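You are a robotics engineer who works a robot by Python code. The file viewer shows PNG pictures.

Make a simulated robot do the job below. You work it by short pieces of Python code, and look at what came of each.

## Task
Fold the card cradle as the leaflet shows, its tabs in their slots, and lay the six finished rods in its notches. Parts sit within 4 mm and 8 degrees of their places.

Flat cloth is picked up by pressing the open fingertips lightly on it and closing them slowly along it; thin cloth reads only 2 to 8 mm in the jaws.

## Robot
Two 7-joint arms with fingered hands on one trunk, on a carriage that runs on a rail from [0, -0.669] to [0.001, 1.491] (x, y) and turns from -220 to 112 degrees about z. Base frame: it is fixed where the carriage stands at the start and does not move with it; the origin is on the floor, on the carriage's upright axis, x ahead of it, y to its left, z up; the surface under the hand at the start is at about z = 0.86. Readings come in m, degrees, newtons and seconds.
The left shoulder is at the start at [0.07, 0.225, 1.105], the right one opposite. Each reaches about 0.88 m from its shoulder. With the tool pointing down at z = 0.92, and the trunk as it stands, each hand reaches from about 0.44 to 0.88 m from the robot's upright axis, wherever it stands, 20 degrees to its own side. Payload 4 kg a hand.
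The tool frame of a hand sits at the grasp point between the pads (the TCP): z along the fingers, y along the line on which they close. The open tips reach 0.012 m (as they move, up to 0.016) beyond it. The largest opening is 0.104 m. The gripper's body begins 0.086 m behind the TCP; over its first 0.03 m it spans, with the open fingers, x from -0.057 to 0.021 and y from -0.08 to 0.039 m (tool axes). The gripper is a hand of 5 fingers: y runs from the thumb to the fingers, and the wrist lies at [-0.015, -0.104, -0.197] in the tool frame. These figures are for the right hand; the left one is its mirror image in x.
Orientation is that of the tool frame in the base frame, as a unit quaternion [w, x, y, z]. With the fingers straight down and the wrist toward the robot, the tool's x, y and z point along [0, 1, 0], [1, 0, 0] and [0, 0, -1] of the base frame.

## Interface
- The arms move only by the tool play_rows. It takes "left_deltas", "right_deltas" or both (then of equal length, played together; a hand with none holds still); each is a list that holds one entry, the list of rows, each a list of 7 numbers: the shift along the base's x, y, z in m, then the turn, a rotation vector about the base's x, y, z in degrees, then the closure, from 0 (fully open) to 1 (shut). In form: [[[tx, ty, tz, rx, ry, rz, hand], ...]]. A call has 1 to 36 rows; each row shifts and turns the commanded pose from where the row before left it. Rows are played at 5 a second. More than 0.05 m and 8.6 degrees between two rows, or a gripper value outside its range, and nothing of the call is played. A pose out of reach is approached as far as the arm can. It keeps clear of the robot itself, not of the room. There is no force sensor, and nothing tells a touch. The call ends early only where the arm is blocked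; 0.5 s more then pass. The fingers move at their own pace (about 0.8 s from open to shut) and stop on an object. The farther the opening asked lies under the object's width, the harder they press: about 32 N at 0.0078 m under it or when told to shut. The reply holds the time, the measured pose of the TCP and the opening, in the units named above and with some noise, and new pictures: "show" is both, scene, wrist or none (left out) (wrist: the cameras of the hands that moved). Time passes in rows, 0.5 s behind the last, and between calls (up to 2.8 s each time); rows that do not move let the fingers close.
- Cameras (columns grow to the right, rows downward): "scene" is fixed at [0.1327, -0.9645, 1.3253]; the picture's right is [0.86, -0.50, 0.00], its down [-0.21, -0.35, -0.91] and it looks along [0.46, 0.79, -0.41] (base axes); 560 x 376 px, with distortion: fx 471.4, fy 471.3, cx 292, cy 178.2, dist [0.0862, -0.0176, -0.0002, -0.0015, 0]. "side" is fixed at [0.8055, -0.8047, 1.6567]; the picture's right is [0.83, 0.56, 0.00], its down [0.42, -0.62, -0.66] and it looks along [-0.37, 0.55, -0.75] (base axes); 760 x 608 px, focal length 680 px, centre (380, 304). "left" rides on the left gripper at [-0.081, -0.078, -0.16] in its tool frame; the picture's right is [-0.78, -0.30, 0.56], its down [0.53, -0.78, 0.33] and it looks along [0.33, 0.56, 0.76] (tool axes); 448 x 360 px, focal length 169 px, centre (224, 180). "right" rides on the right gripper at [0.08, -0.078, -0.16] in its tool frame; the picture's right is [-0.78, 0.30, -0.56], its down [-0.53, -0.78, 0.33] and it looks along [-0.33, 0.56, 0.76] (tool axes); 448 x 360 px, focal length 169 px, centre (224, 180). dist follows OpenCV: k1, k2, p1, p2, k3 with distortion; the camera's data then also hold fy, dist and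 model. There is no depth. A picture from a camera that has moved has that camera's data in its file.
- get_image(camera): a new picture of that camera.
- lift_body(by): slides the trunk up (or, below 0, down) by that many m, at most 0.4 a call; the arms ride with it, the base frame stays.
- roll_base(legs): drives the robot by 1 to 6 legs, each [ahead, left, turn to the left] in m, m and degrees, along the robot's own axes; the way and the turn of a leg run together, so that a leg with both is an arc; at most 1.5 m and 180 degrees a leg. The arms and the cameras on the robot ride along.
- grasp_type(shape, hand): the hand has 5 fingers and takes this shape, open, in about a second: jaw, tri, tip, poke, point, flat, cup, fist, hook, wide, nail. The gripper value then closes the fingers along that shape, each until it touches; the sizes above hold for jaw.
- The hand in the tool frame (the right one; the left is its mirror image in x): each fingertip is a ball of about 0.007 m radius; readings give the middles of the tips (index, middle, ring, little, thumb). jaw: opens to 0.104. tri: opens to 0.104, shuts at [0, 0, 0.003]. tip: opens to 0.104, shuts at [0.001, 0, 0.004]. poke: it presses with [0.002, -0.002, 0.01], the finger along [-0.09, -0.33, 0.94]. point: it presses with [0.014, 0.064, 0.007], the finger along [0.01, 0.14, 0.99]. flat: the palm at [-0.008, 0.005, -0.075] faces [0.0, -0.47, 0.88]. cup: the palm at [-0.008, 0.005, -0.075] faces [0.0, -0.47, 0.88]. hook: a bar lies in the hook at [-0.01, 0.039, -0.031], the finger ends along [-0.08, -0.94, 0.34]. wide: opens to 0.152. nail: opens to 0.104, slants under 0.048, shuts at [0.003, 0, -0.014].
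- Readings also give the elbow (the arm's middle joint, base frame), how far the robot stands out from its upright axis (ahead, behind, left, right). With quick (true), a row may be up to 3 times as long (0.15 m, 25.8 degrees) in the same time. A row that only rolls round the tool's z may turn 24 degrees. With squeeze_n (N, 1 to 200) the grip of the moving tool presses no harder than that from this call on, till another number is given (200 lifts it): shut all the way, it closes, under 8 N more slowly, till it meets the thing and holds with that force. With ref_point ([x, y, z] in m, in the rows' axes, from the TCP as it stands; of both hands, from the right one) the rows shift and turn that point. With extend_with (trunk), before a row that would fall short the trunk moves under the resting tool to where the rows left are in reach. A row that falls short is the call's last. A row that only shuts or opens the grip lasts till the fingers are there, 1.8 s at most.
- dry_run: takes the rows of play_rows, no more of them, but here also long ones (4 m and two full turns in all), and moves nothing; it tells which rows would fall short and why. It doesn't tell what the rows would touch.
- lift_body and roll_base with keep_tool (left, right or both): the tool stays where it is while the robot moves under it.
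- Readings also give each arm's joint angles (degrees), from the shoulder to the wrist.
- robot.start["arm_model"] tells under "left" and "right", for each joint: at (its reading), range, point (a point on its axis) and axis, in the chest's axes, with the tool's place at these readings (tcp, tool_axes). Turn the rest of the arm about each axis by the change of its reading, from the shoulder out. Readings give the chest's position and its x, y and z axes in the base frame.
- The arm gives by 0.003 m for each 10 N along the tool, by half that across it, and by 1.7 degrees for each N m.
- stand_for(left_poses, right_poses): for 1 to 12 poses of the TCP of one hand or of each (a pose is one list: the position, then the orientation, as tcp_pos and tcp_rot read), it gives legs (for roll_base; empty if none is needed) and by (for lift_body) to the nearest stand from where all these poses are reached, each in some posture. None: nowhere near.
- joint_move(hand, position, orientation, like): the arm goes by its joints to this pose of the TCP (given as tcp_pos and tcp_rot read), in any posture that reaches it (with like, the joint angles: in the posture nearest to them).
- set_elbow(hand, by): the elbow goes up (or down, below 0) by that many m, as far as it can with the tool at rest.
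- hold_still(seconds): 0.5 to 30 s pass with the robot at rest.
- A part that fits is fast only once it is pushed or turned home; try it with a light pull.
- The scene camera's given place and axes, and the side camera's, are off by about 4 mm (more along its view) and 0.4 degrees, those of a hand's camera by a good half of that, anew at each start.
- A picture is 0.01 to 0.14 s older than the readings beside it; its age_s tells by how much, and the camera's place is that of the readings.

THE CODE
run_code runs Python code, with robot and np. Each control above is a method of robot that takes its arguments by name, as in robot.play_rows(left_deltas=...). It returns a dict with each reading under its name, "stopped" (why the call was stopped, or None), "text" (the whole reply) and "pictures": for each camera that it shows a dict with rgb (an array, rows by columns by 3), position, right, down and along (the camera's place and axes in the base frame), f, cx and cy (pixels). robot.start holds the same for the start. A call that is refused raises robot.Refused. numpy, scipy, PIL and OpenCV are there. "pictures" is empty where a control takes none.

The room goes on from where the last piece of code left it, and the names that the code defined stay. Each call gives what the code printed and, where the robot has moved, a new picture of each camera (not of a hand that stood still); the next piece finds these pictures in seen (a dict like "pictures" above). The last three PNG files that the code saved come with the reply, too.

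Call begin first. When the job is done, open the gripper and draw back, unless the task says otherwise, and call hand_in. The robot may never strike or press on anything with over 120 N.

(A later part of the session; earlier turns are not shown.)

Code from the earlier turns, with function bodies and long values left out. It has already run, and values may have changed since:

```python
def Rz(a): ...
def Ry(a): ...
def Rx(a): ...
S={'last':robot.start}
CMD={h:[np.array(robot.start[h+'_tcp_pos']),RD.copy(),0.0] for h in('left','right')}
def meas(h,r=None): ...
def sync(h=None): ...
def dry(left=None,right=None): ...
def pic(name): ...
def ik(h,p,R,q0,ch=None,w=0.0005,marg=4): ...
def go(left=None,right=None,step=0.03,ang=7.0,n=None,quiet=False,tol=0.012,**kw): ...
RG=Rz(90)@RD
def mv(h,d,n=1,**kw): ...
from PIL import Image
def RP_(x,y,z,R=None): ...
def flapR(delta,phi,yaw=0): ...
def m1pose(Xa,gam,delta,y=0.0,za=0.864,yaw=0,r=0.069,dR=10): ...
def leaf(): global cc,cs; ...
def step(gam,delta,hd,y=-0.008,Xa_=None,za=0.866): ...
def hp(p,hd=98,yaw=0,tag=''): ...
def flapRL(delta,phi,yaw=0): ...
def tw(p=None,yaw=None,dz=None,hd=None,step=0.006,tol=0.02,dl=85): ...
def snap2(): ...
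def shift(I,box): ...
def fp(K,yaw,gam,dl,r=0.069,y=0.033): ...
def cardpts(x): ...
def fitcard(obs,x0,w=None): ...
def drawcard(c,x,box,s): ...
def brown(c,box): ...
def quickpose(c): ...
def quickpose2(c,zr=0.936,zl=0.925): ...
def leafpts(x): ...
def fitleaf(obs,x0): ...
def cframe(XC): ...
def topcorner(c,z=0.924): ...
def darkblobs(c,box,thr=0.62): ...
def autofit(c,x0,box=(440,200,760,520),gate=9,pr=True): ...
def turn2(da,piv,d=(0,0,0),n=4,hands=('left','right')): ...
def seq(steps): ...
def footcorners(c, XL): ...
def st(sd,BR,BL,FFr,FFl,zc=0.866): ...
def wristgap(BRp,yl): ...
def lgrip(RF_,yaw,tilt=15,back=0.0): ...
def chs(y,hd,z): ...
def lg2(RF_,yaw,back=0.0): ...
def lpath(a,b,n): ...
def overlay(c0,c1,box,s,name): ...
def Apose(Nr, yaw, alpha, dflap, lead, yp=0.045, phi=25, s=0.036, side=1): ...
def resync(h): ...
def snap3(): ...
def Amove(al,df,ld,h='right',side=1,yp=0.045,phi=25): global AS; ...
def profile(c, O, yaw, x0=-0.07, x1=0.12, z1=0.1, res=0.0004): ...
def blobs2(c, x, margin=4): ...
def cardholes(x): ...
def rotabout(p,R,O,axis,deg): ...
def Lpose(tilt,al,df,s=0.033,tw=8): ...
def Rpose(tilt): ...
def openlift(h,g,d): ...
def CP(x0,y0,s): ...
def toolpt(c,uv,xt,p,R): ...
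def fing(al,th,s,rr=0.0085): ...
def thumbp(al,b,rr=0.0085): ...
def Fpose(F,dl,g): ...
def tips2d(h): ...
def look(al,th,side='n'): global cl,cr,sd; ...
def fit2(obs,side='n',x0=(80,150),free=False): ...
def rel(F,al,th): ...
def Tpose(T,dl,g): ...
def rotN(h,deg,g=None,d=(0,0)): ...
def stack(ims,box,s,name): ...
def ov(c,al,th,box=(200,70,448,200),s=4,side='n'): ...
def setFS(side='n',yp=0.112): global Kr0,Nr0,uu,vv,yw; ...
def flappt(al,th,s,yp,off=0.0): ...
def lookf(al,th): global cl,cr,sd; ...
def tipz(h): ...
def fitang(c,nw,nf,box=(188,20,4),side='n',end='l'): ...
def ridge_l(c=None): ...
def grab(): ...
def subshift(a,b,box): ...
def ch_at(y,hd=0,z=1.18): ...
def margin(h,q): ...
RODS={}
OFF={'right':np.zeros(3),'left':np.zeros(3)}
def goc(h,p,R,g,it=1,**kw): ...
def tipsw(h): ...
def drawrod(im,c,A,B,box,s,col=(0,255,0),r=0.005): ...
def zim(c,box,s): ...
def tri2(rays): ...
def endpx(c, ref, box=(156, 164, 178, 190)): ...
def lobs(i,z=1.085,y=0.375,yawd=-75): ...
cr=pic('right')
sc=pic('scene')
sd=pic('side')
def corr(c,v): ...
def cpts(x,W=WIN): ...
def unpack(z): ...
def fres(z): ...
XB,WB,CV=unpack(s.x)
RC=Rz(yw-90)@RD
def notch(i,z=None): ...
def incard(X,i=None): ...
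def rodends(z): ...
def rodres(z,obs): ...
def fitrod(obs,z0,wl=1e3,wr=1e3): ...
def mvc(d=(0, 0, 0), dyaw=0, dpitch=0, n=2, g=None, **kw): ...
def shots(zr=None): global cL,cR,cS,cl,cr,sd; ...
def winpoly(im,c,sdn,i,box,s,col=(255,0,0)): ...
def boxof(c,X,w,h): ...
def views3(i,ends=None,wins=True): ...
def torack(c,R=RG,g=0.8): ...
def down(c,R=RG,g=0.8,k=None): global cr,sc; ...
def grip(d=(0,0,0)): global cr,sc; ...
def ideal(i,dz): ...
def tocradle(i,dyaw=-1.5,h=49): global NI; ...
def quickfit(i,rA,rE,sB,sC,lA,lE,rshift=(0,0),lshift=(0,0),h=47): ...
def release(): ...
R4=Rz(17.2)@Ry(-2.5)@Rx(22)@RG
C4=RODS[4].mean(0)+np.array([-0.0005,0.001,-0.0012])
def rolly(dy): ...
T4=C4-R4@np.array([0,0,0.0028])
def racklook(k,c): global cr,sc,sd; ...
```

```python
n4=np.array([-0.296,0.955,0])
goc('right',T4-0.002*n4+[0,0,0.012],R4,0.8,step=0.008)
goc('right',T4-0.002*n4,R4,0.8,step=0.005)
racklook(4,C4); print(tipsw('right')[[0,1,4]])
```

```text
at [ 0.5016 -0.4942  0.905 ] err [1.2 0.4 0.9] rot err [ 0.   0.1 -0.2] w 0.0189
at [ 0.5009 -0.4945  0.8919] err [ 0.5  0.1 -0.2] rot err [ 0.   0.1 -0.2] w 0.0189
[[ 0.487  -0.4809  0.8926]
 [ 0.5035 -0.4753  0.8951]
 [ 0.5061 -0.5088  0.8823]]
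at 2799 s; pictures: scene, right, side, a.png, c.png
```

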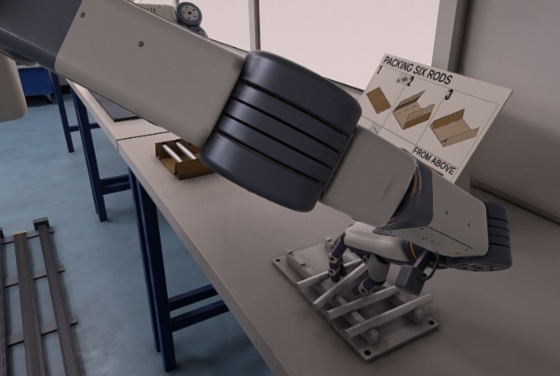

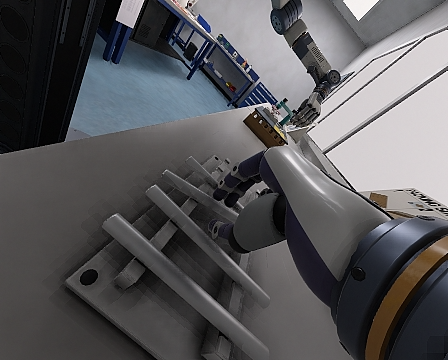

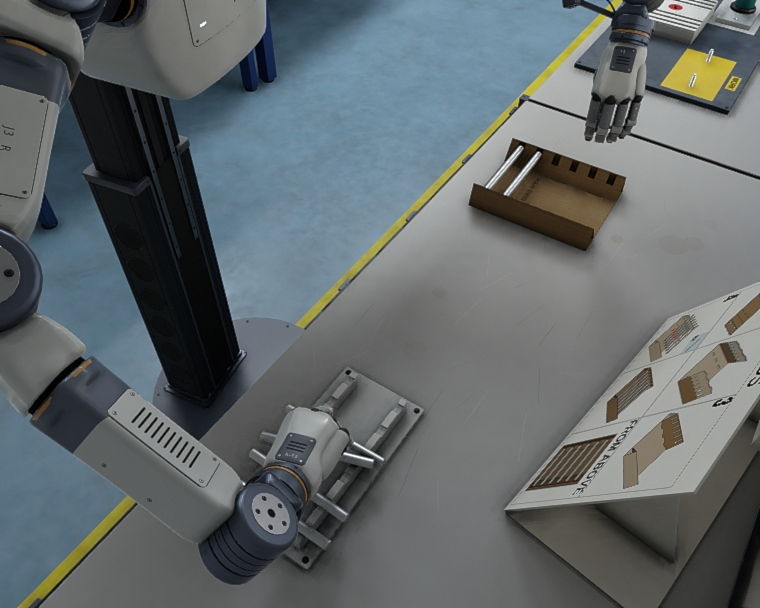

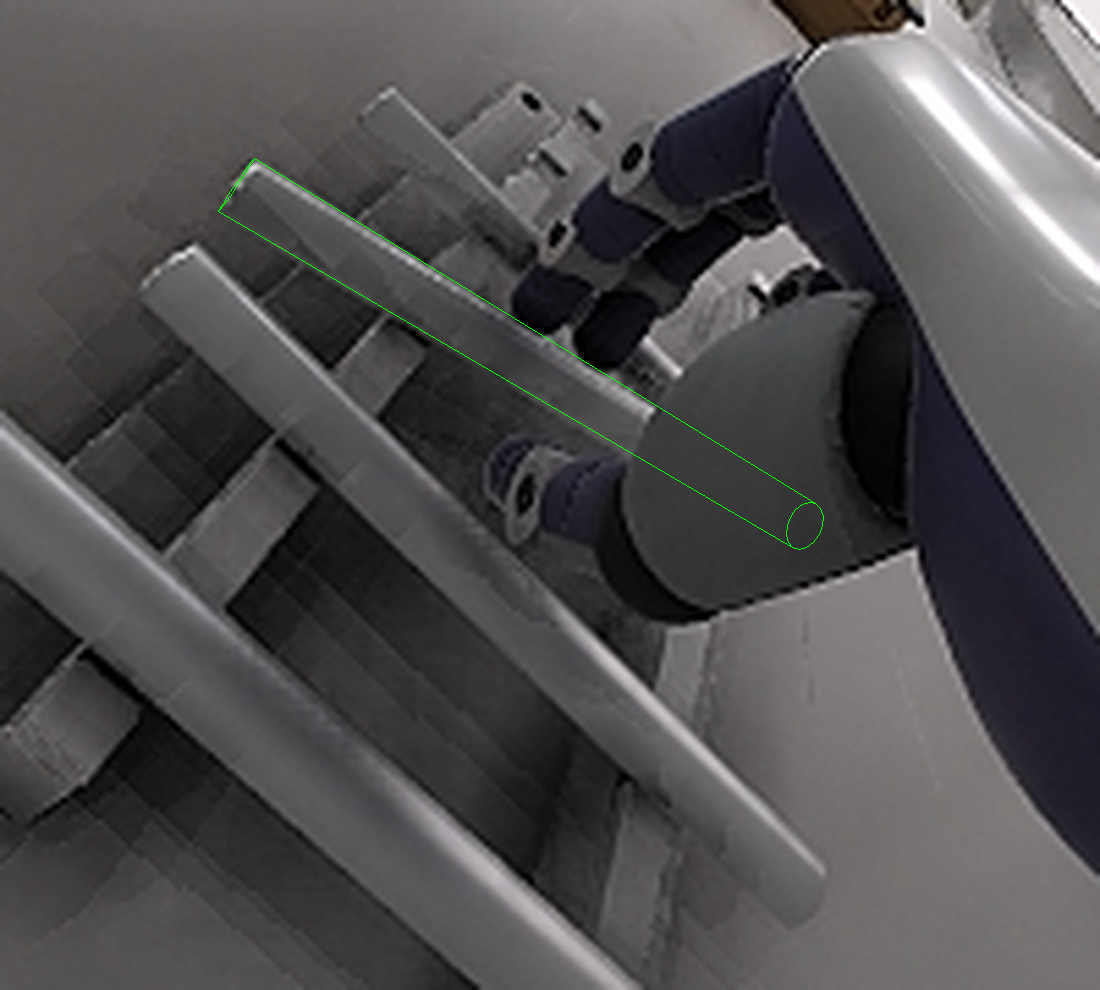

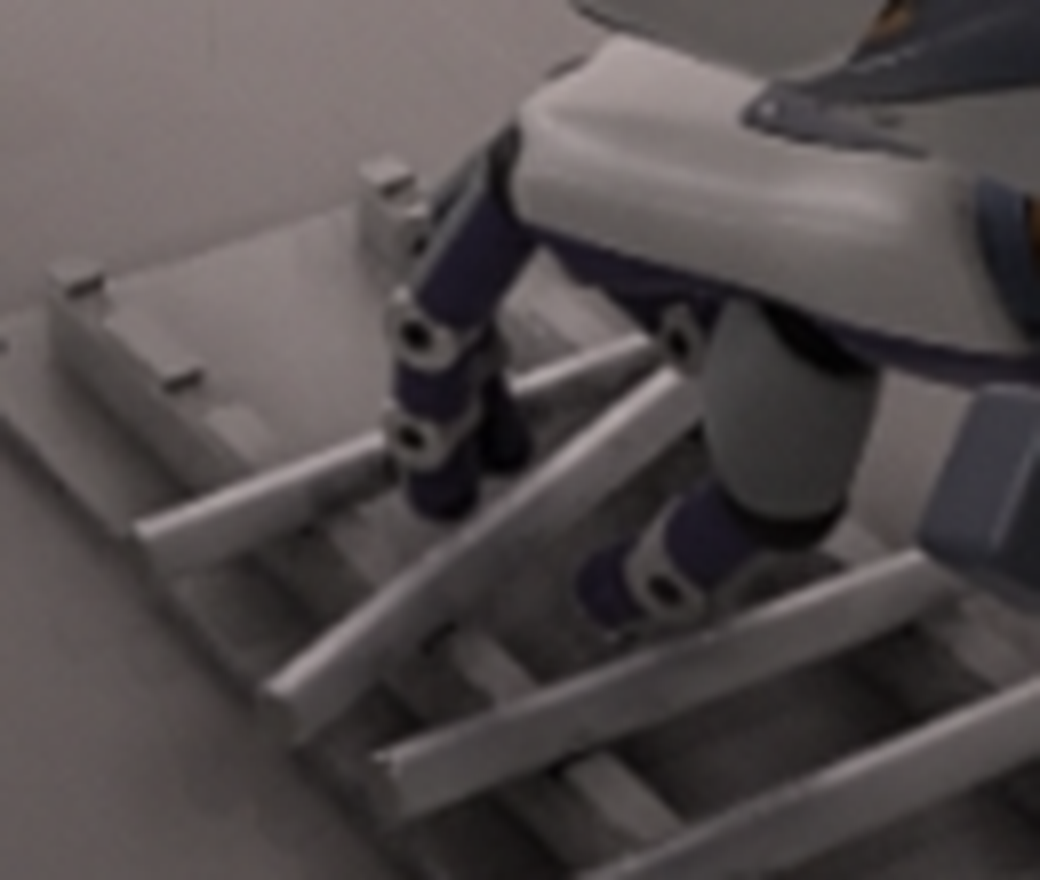

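```python
p,R,g=CMD['right']
go(right=(p+0.0012*n4+[0,0,0.0005],R,0.86),n=2,quiet=True)
grip((0.001*n4[0],0.001*n4[1],0.0003))
```

```text
0.0069 [[0.0096, 0.0092, 0.0034], [-0.0093, 0.0094, 0.004], [0.0002, -0.0131, 0.0026]] [array([-1.2, -0.3, -0.1]), array([-0.3,  1.6, -0. ])]
0.0065 [[0.0096, 0.0092, 0.0034], [-0.0093, 0.0094, 0.004], [0.0002, -0.0131, 0.0026]] [array([-1.1, -0.5, -0.1]), array([-0.2,  1.1,  0.1])]
at 2804 s; pictures: scene, right, side, a.png, c.png
```

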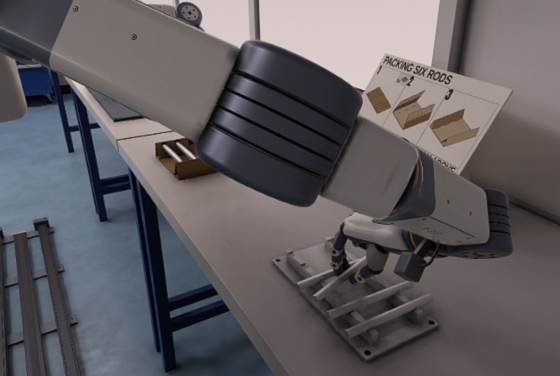

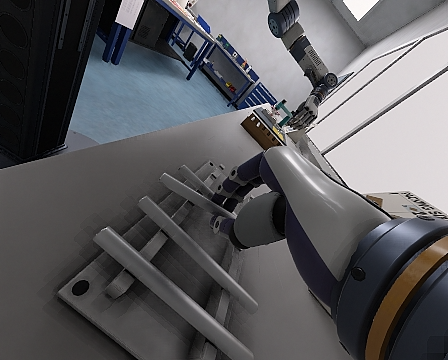

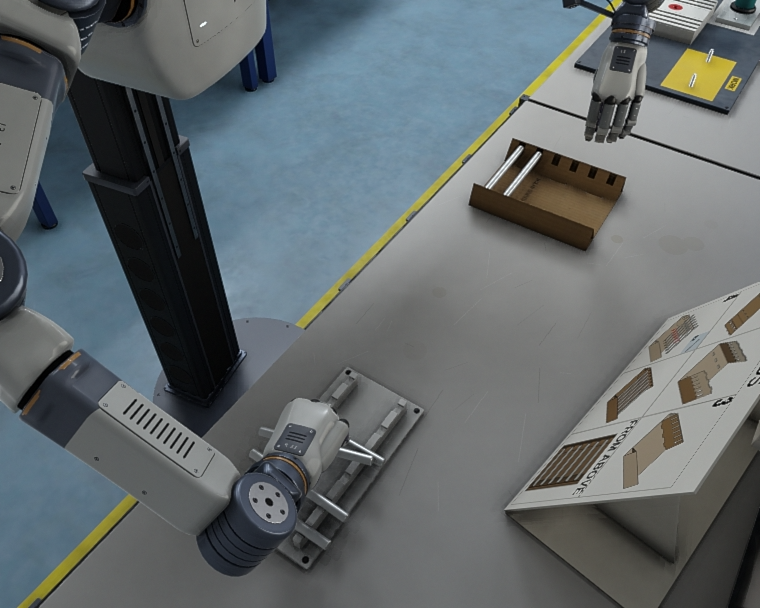

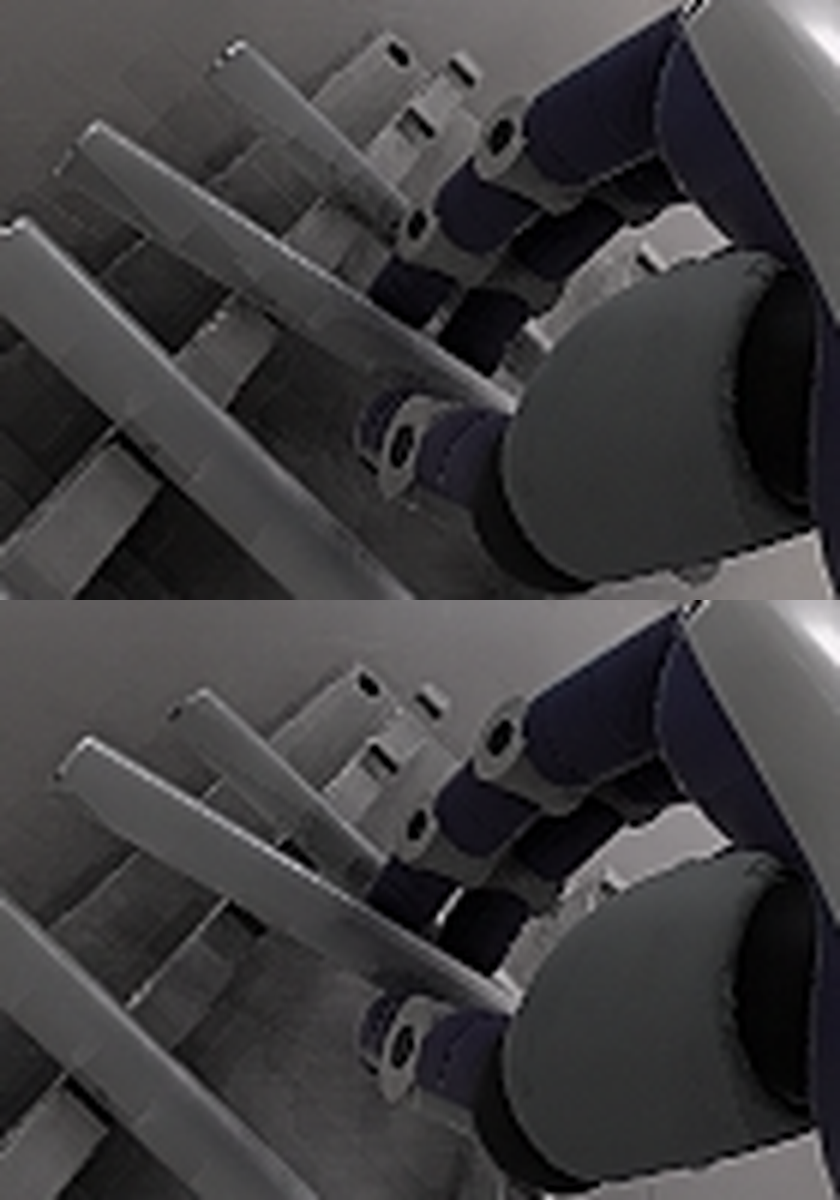

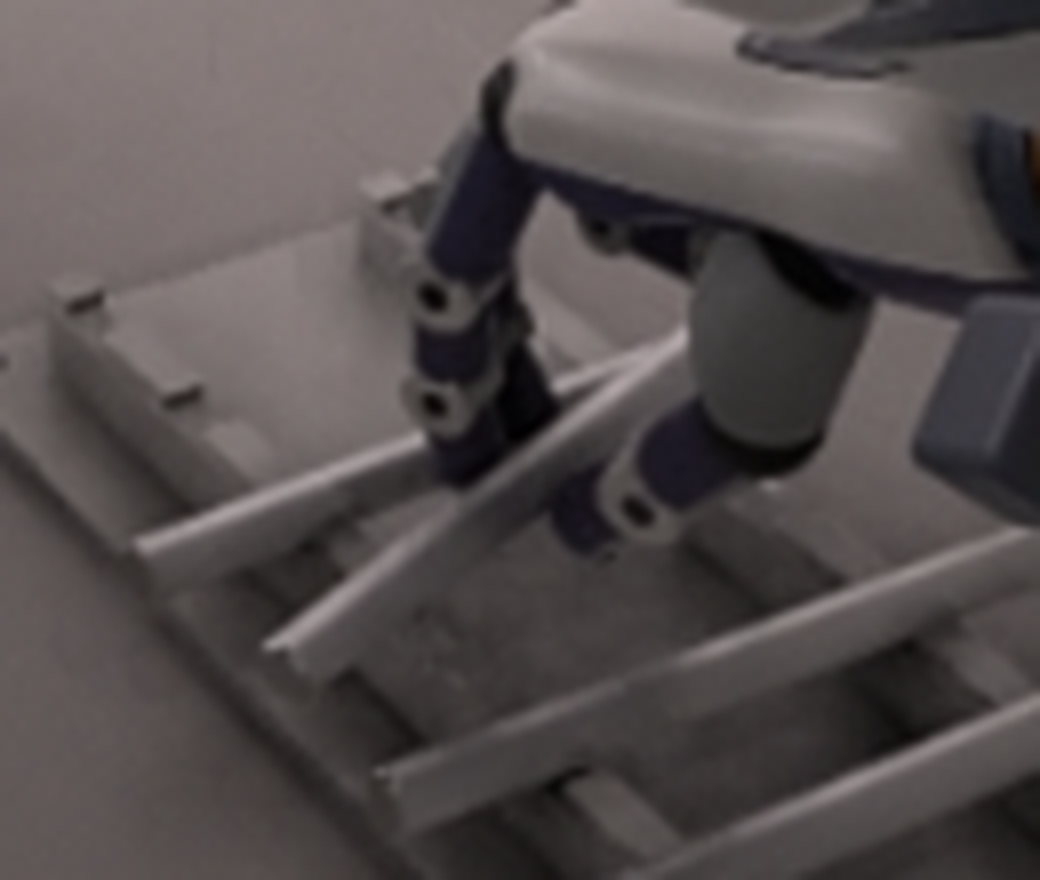

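```python
mv('right',[0,0,0.05],n=5)
go(right=((0.53,-0.25,0.96),Rz(-1.5)@RC,1.0),step=0.025,ang=4,quiet=True); print(S['last']['right_gripper_width'])
rolly(0.15)
CMD['right'][2]=1.0; CMD['left'][2]=0.9
print(S['last']['right_gripper_width'])
tocradle(3)
```

```text
0.0064
None [-0.0014, -0.0403, 10.5] [0.0005, -0.0422, 1.3194] [ 0.5307 -0.0983  0.9583] [0.5629 0.3486 0.9951]
0.0064
at [0.5052 0.1541 0.943 ] err [ 1.6 -0.4  0. ] rot err [ 0.   0.  -0.1] w 0.0055
at [0.5039 0.1541 0.9117] err [ 0.3 -0.9 -0.3] rot err [ 0.   0.  -0.1] w 0.0056
at 2820 s; pictures: scene, right, left, side, a.png, c.png, b.png
```

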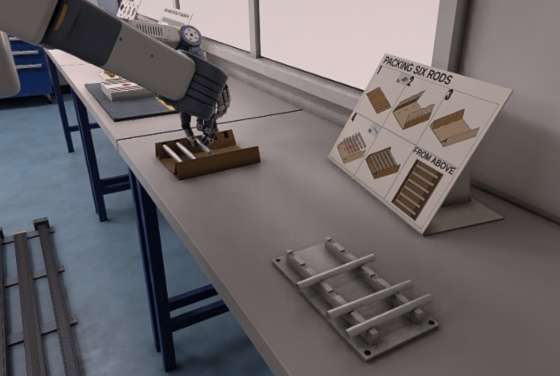

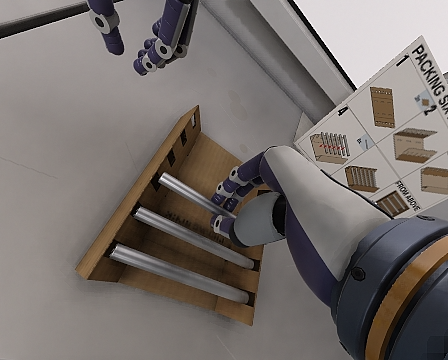

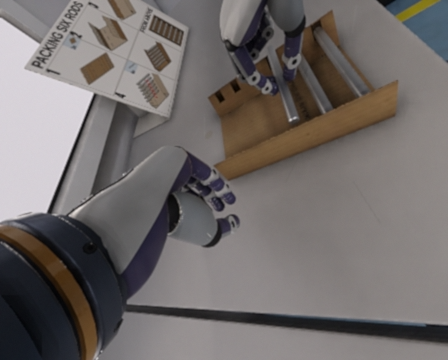

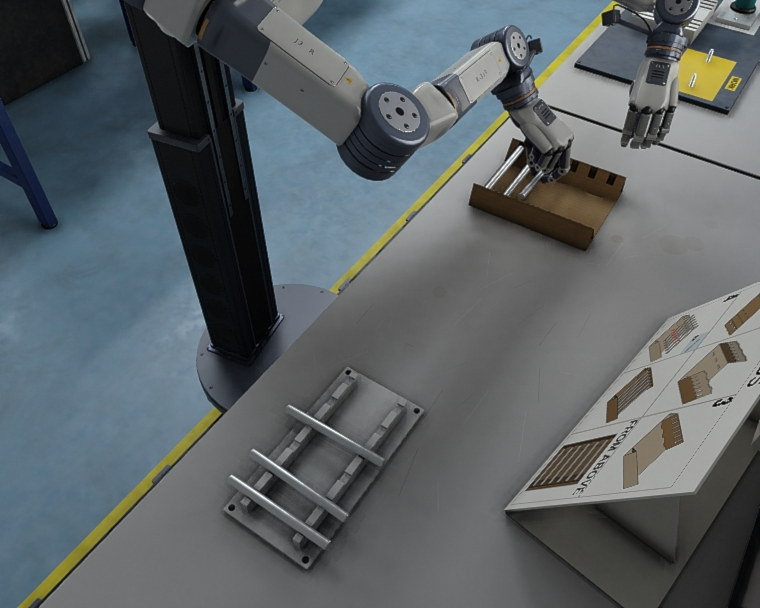

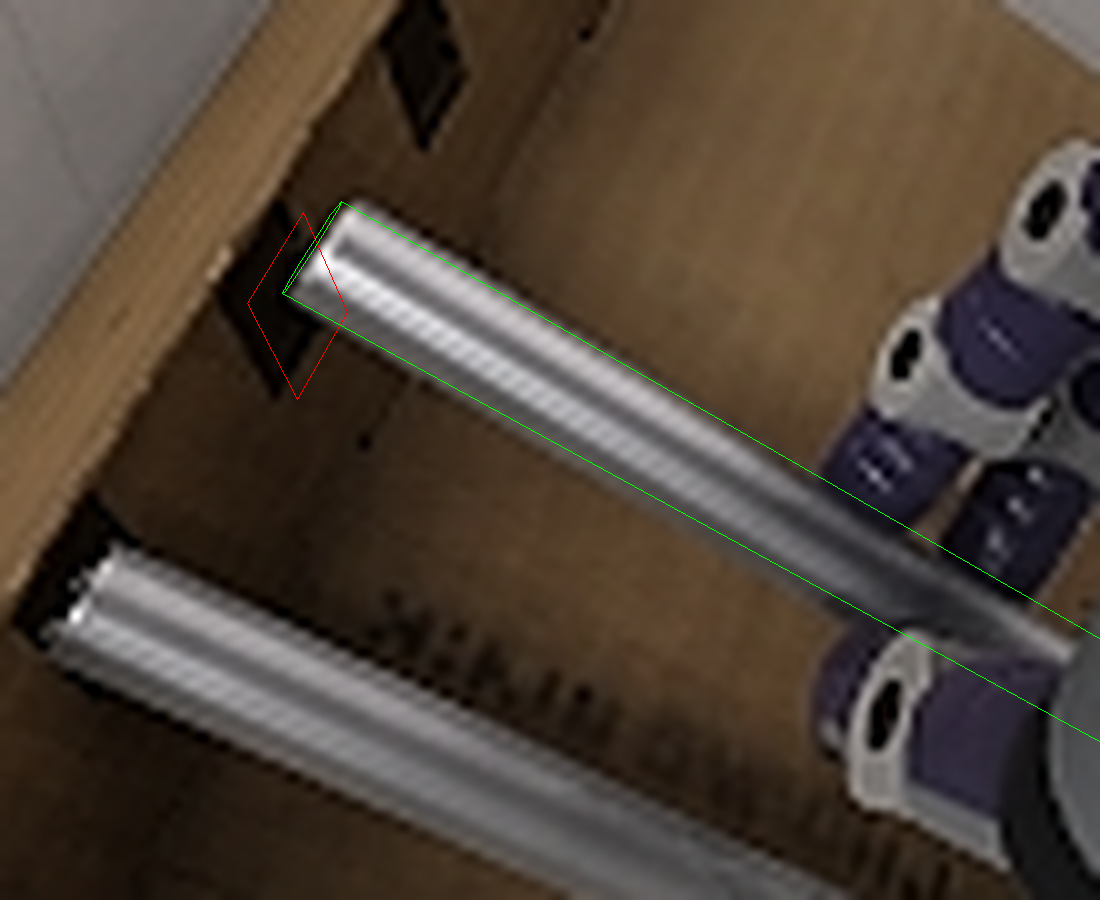

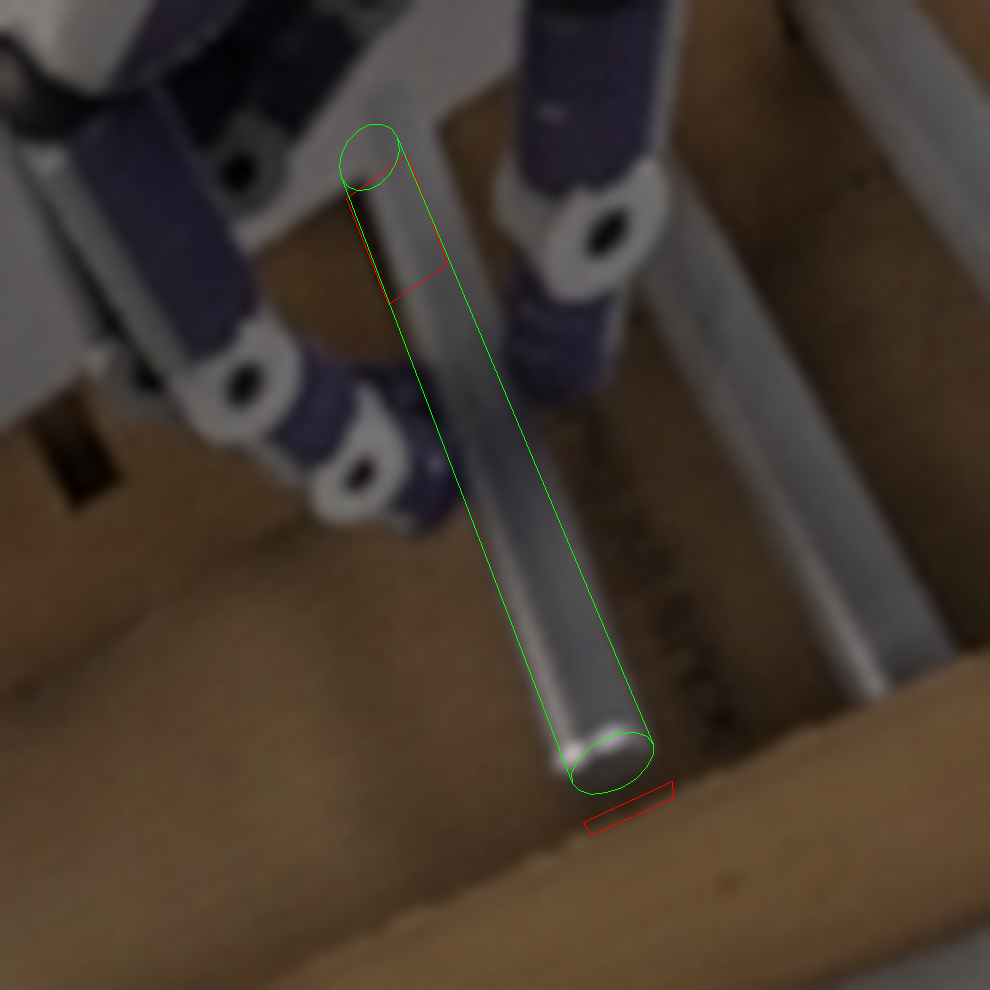

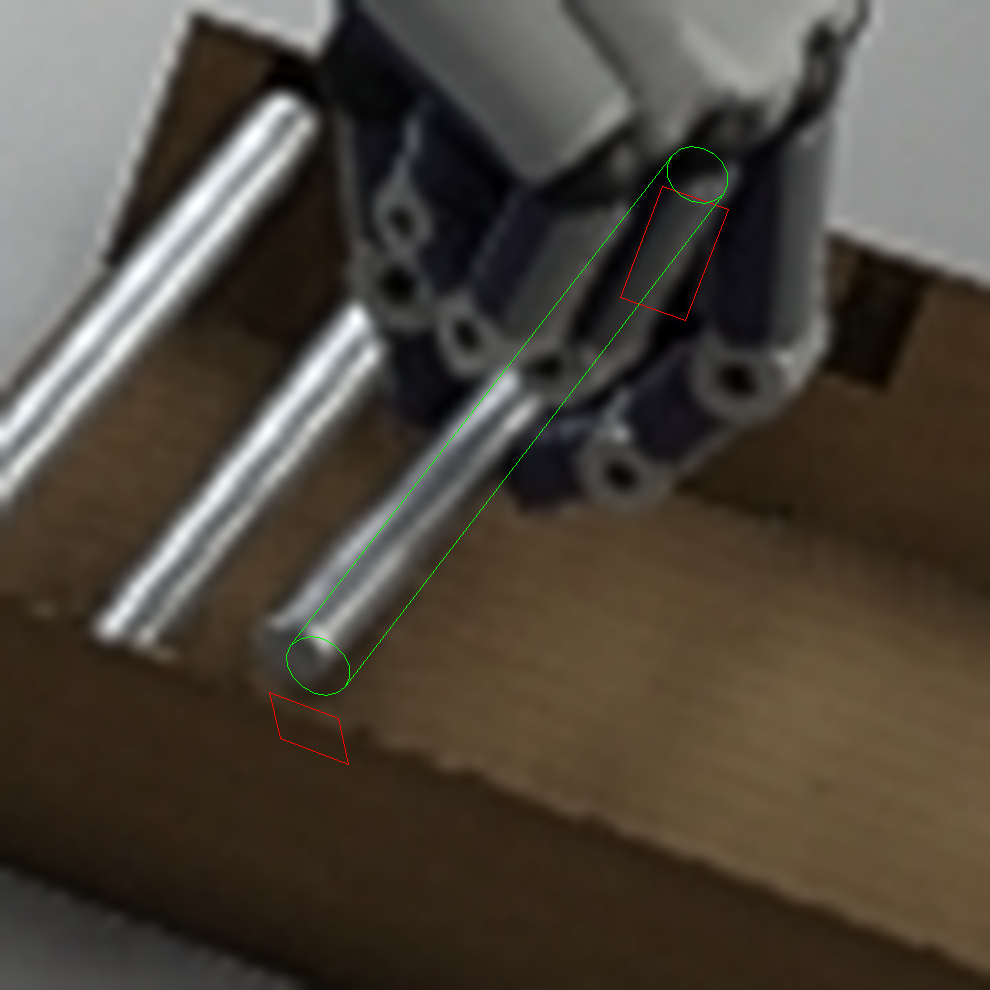

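```python
zr=quickfit(3,(320,250),[(365,205),(820,478),(1070,640),(320,322),(820,605)],(293,652),(510,405),(602,757),[(362,185),(437,130),(408,310),(500,310),(490,560),(570,510)],rshift=(-22,-2),lshift=(0,0))
```

```text
rod [0.502  0.1524 0.9112] [89.3 -1. ] [0.1494 0.0061] res [-0.3 -0.1  0.   0.5 -0.2 -0.1 -0.8 -0.4 -0.3 -0.5 -0.4 -0.3  0.2  0.6
 -0.3  0.5 -0.5  0.3]
far [163.   -1.1  46.9] near [13.7  4.4 49.5] tcp [90.1 -0.3 48.7]
suggest du 2.0 dv -1.7 dyaw 2.1 dpitch 1.0
at 2820 s; pictures: none, as the robot has not moved
```

```python
mvc((2.0,-1.7,-3),dyaw=2.1,dpitch=1.0,n=3)
shots(); views3(3,ideal(3,45))
```

```text
tcp [92.1 -2.5 46.9] w 0.0058 err [ 1.3 -0.6  1.6]
at 2821 s; pictures: scene, side, a.png, c.png, b.png
```

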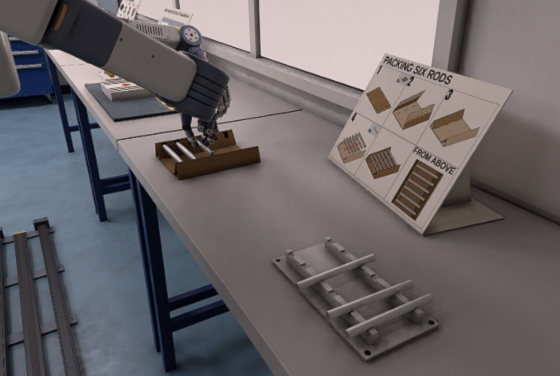

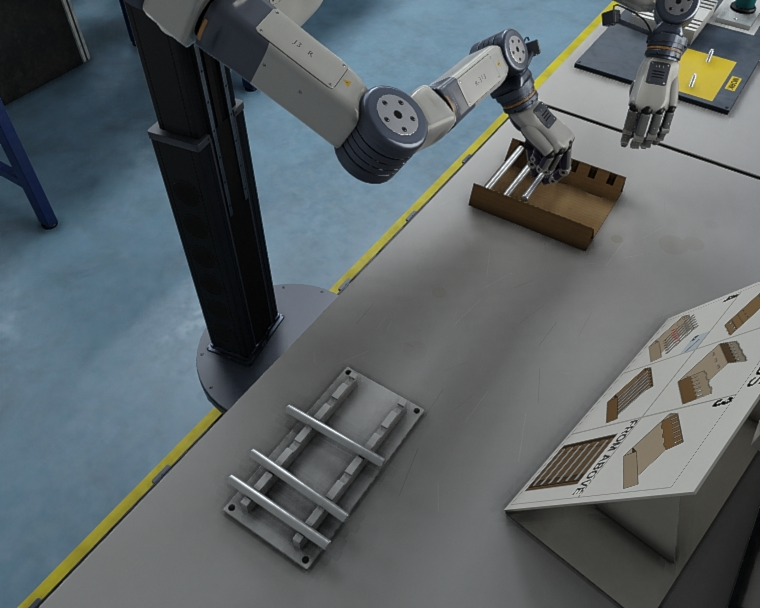

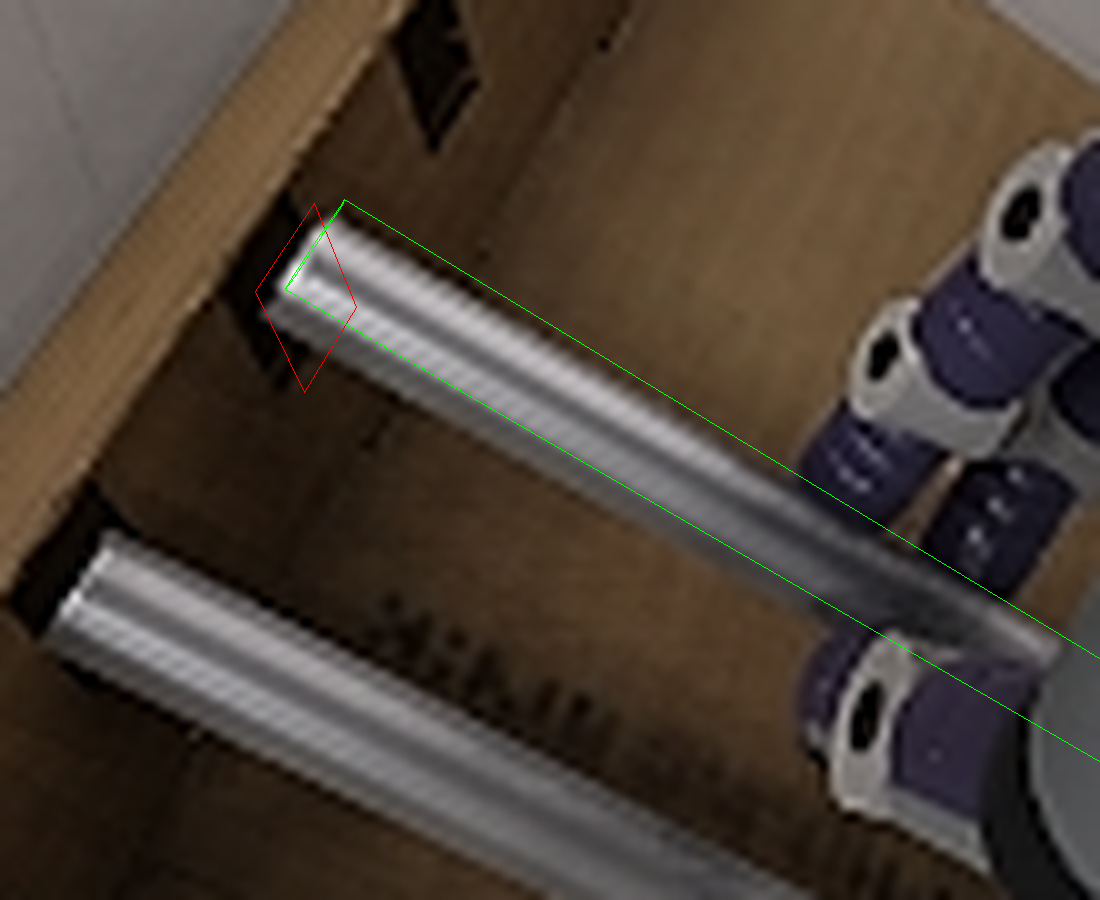

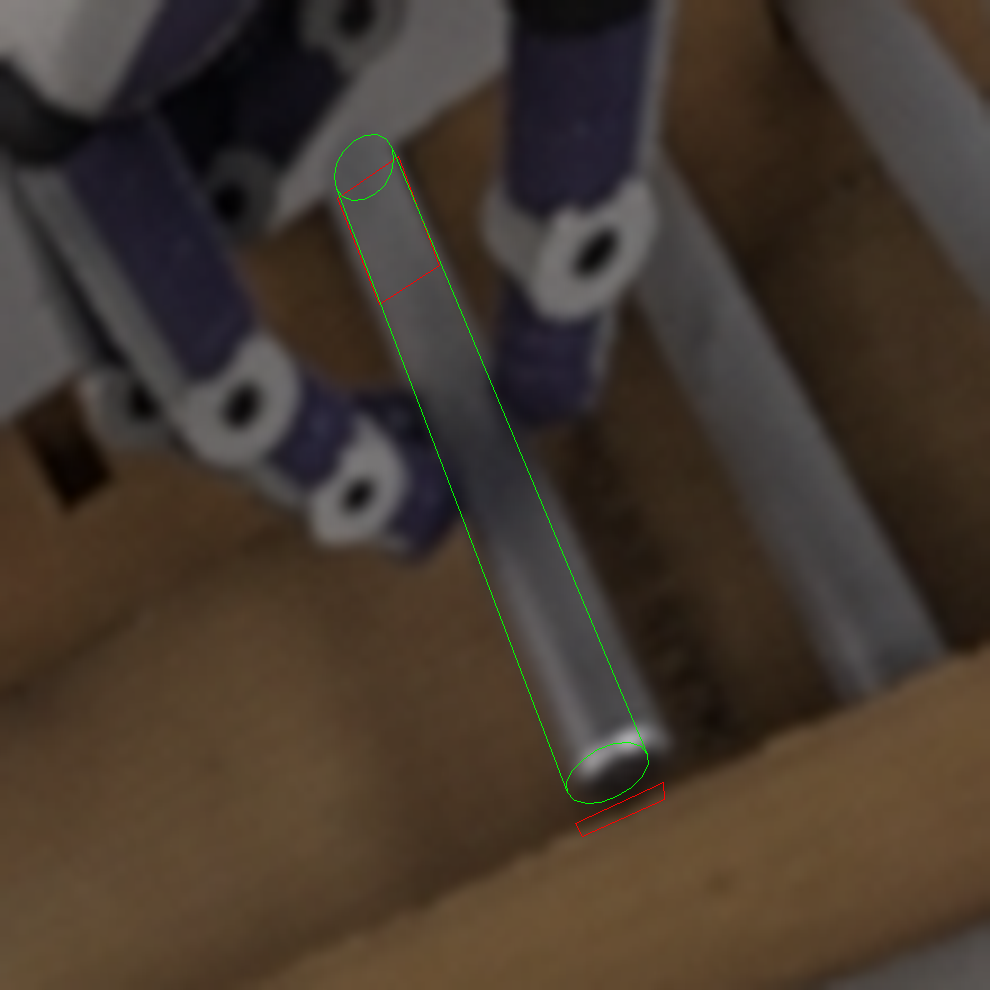

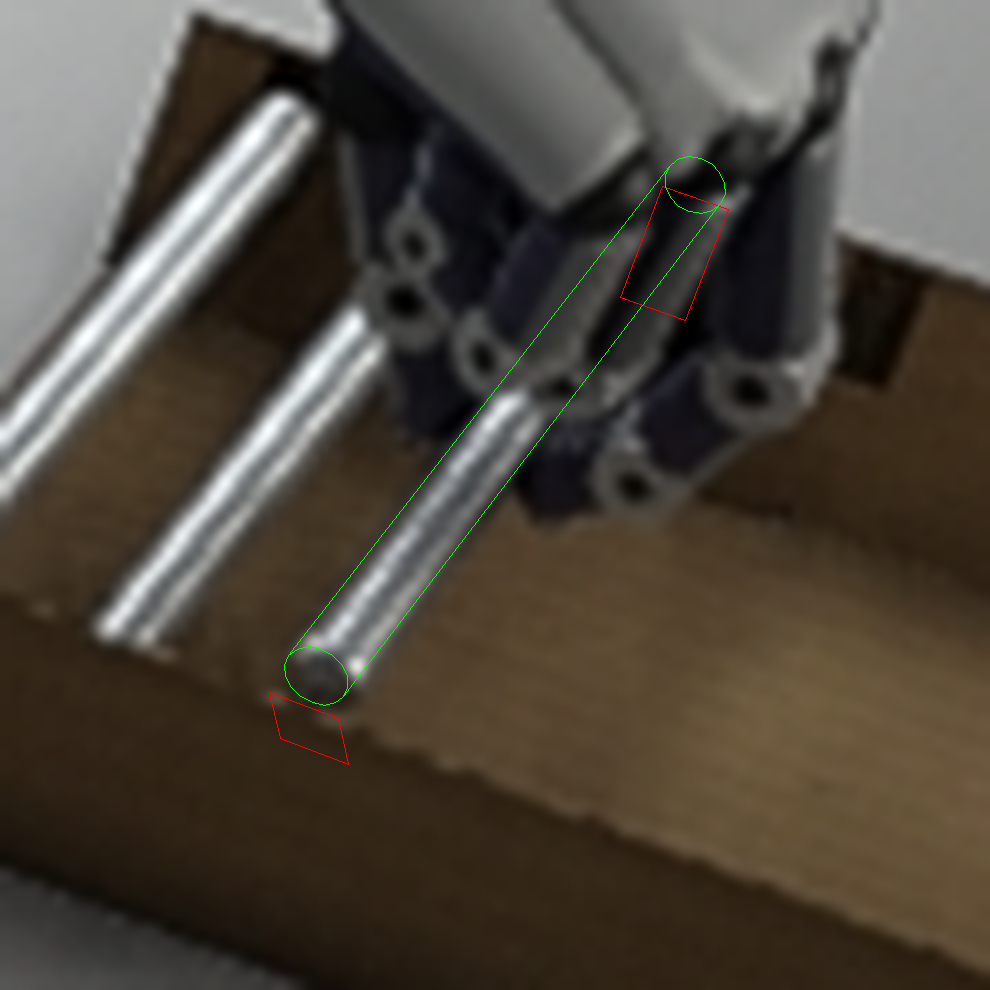

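```python
mvc((0,-0.8,-3),dyaw=-0.8); mvc((0,0,-4)); mvc((0,0,-4))
shots(); views3(3,ideal(3,35))
```

```text
tcp [91.9 -2.6 43.5] w 0.0063 err [ 0.6 -0.8  1.2]
tcp [92.3 -2.4 39. ] w 0.0066 err [ 0.4 -0.4  0.7]
tcp [91.2 -2.1 34.1] w 0.0071 err [ 0.1 -1.5 -0.2]
at 2823 s; pictures: scene, right, side, a.png, c.png, b.png
```

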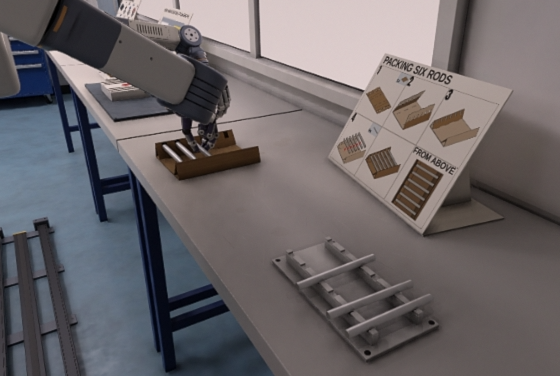

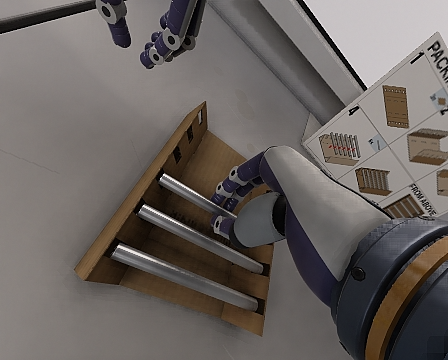

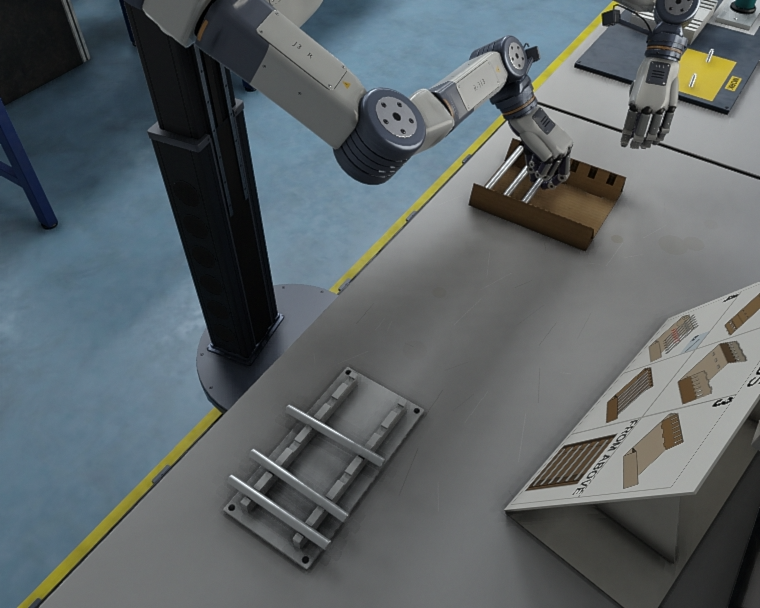

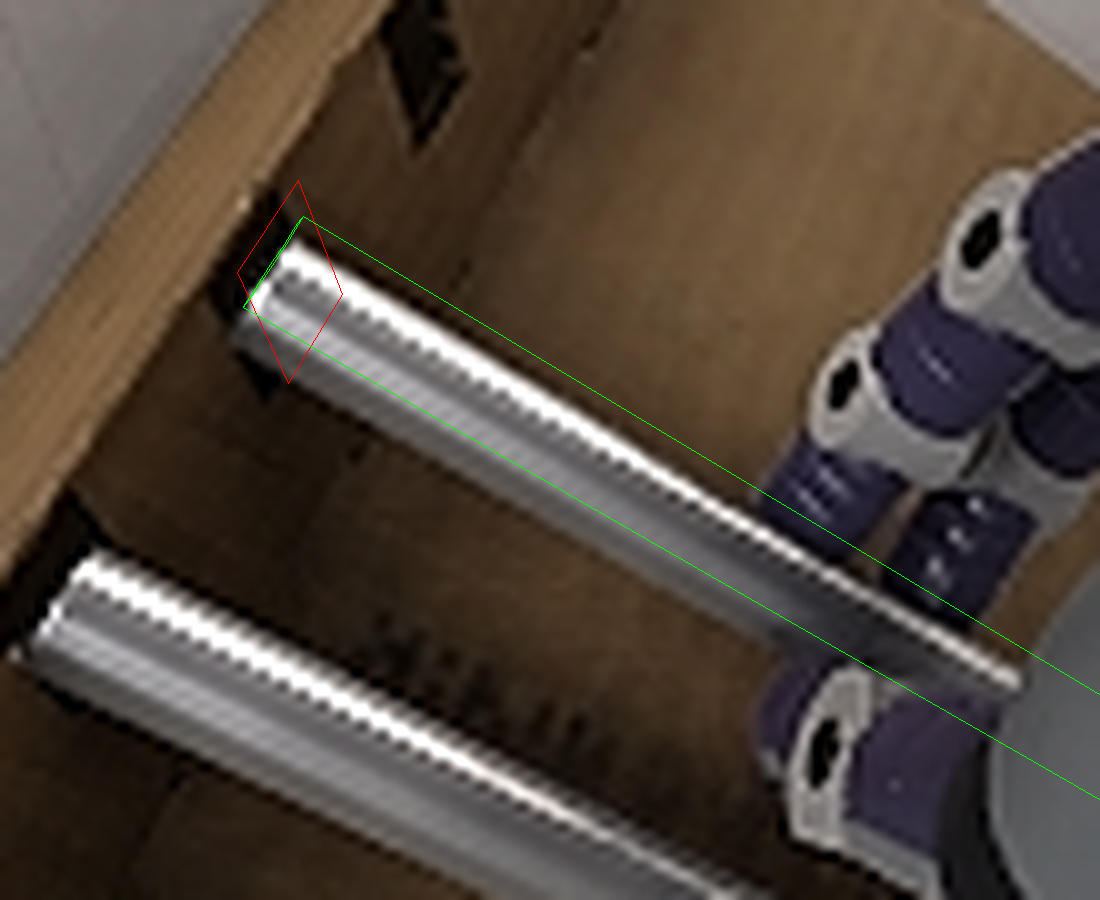

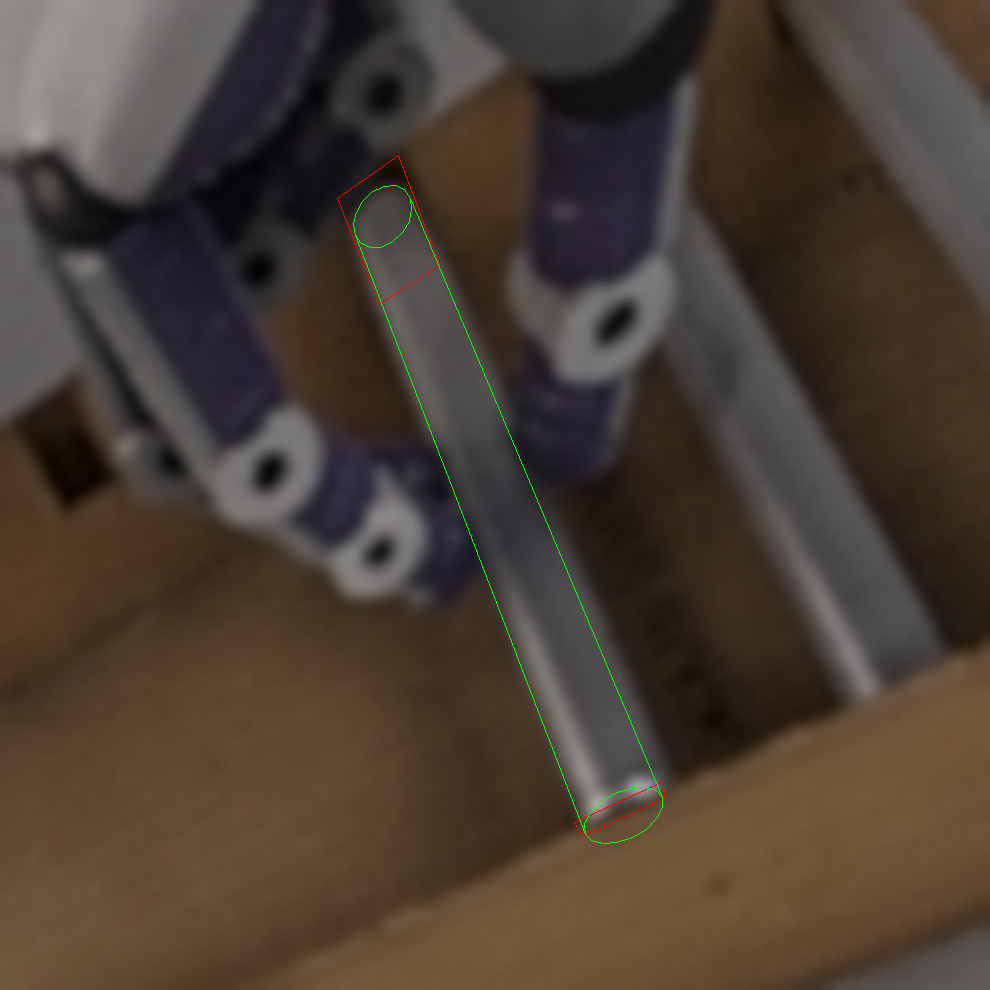

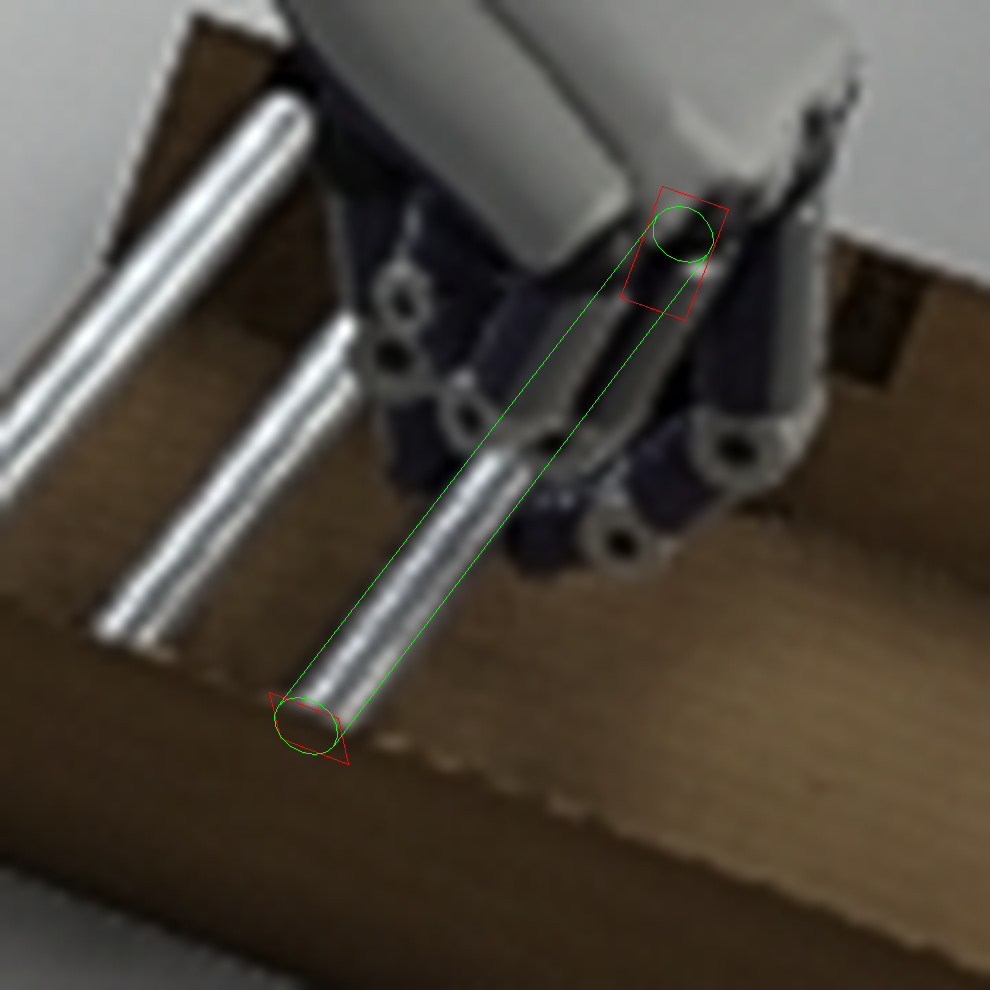

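```python
mvc((0.3,-0.3,-2)); mvc((0,0,-2))
release()
shots(); views3(3,ideal(3,30.5))
```

```text
tcp [93.  -2.7 34.2] w 0.0071 err [ 0.3 -0.   1.9]
tcp [92.5 -1.3 30.8] w 0.0071 err [-1.  -0.5  0.5]
tcp [92.5 -1.3 30.7] w 0.0173 err [-1.  -0.5  0.4]
tcp [92.5 -1.3 30.8] w 0.0172 err [-1.  -0.5  0.5]
[[0.0092, 0.0156, 0.0042], [-0.0094, 0.0171, 0.0039], [-0.0003, -0.0176, 0.0027]]
tcp [92.3 -2.9 46.3] w 0.0172 err [ 0.6 -0.7  1. ]
tcp [91.5 -2.1 81.6] w 0.0172 err [-0.2 -1.5  1.3]
at 2829 s; pictures: scene, right, side, a.png, c.png, b.png
```

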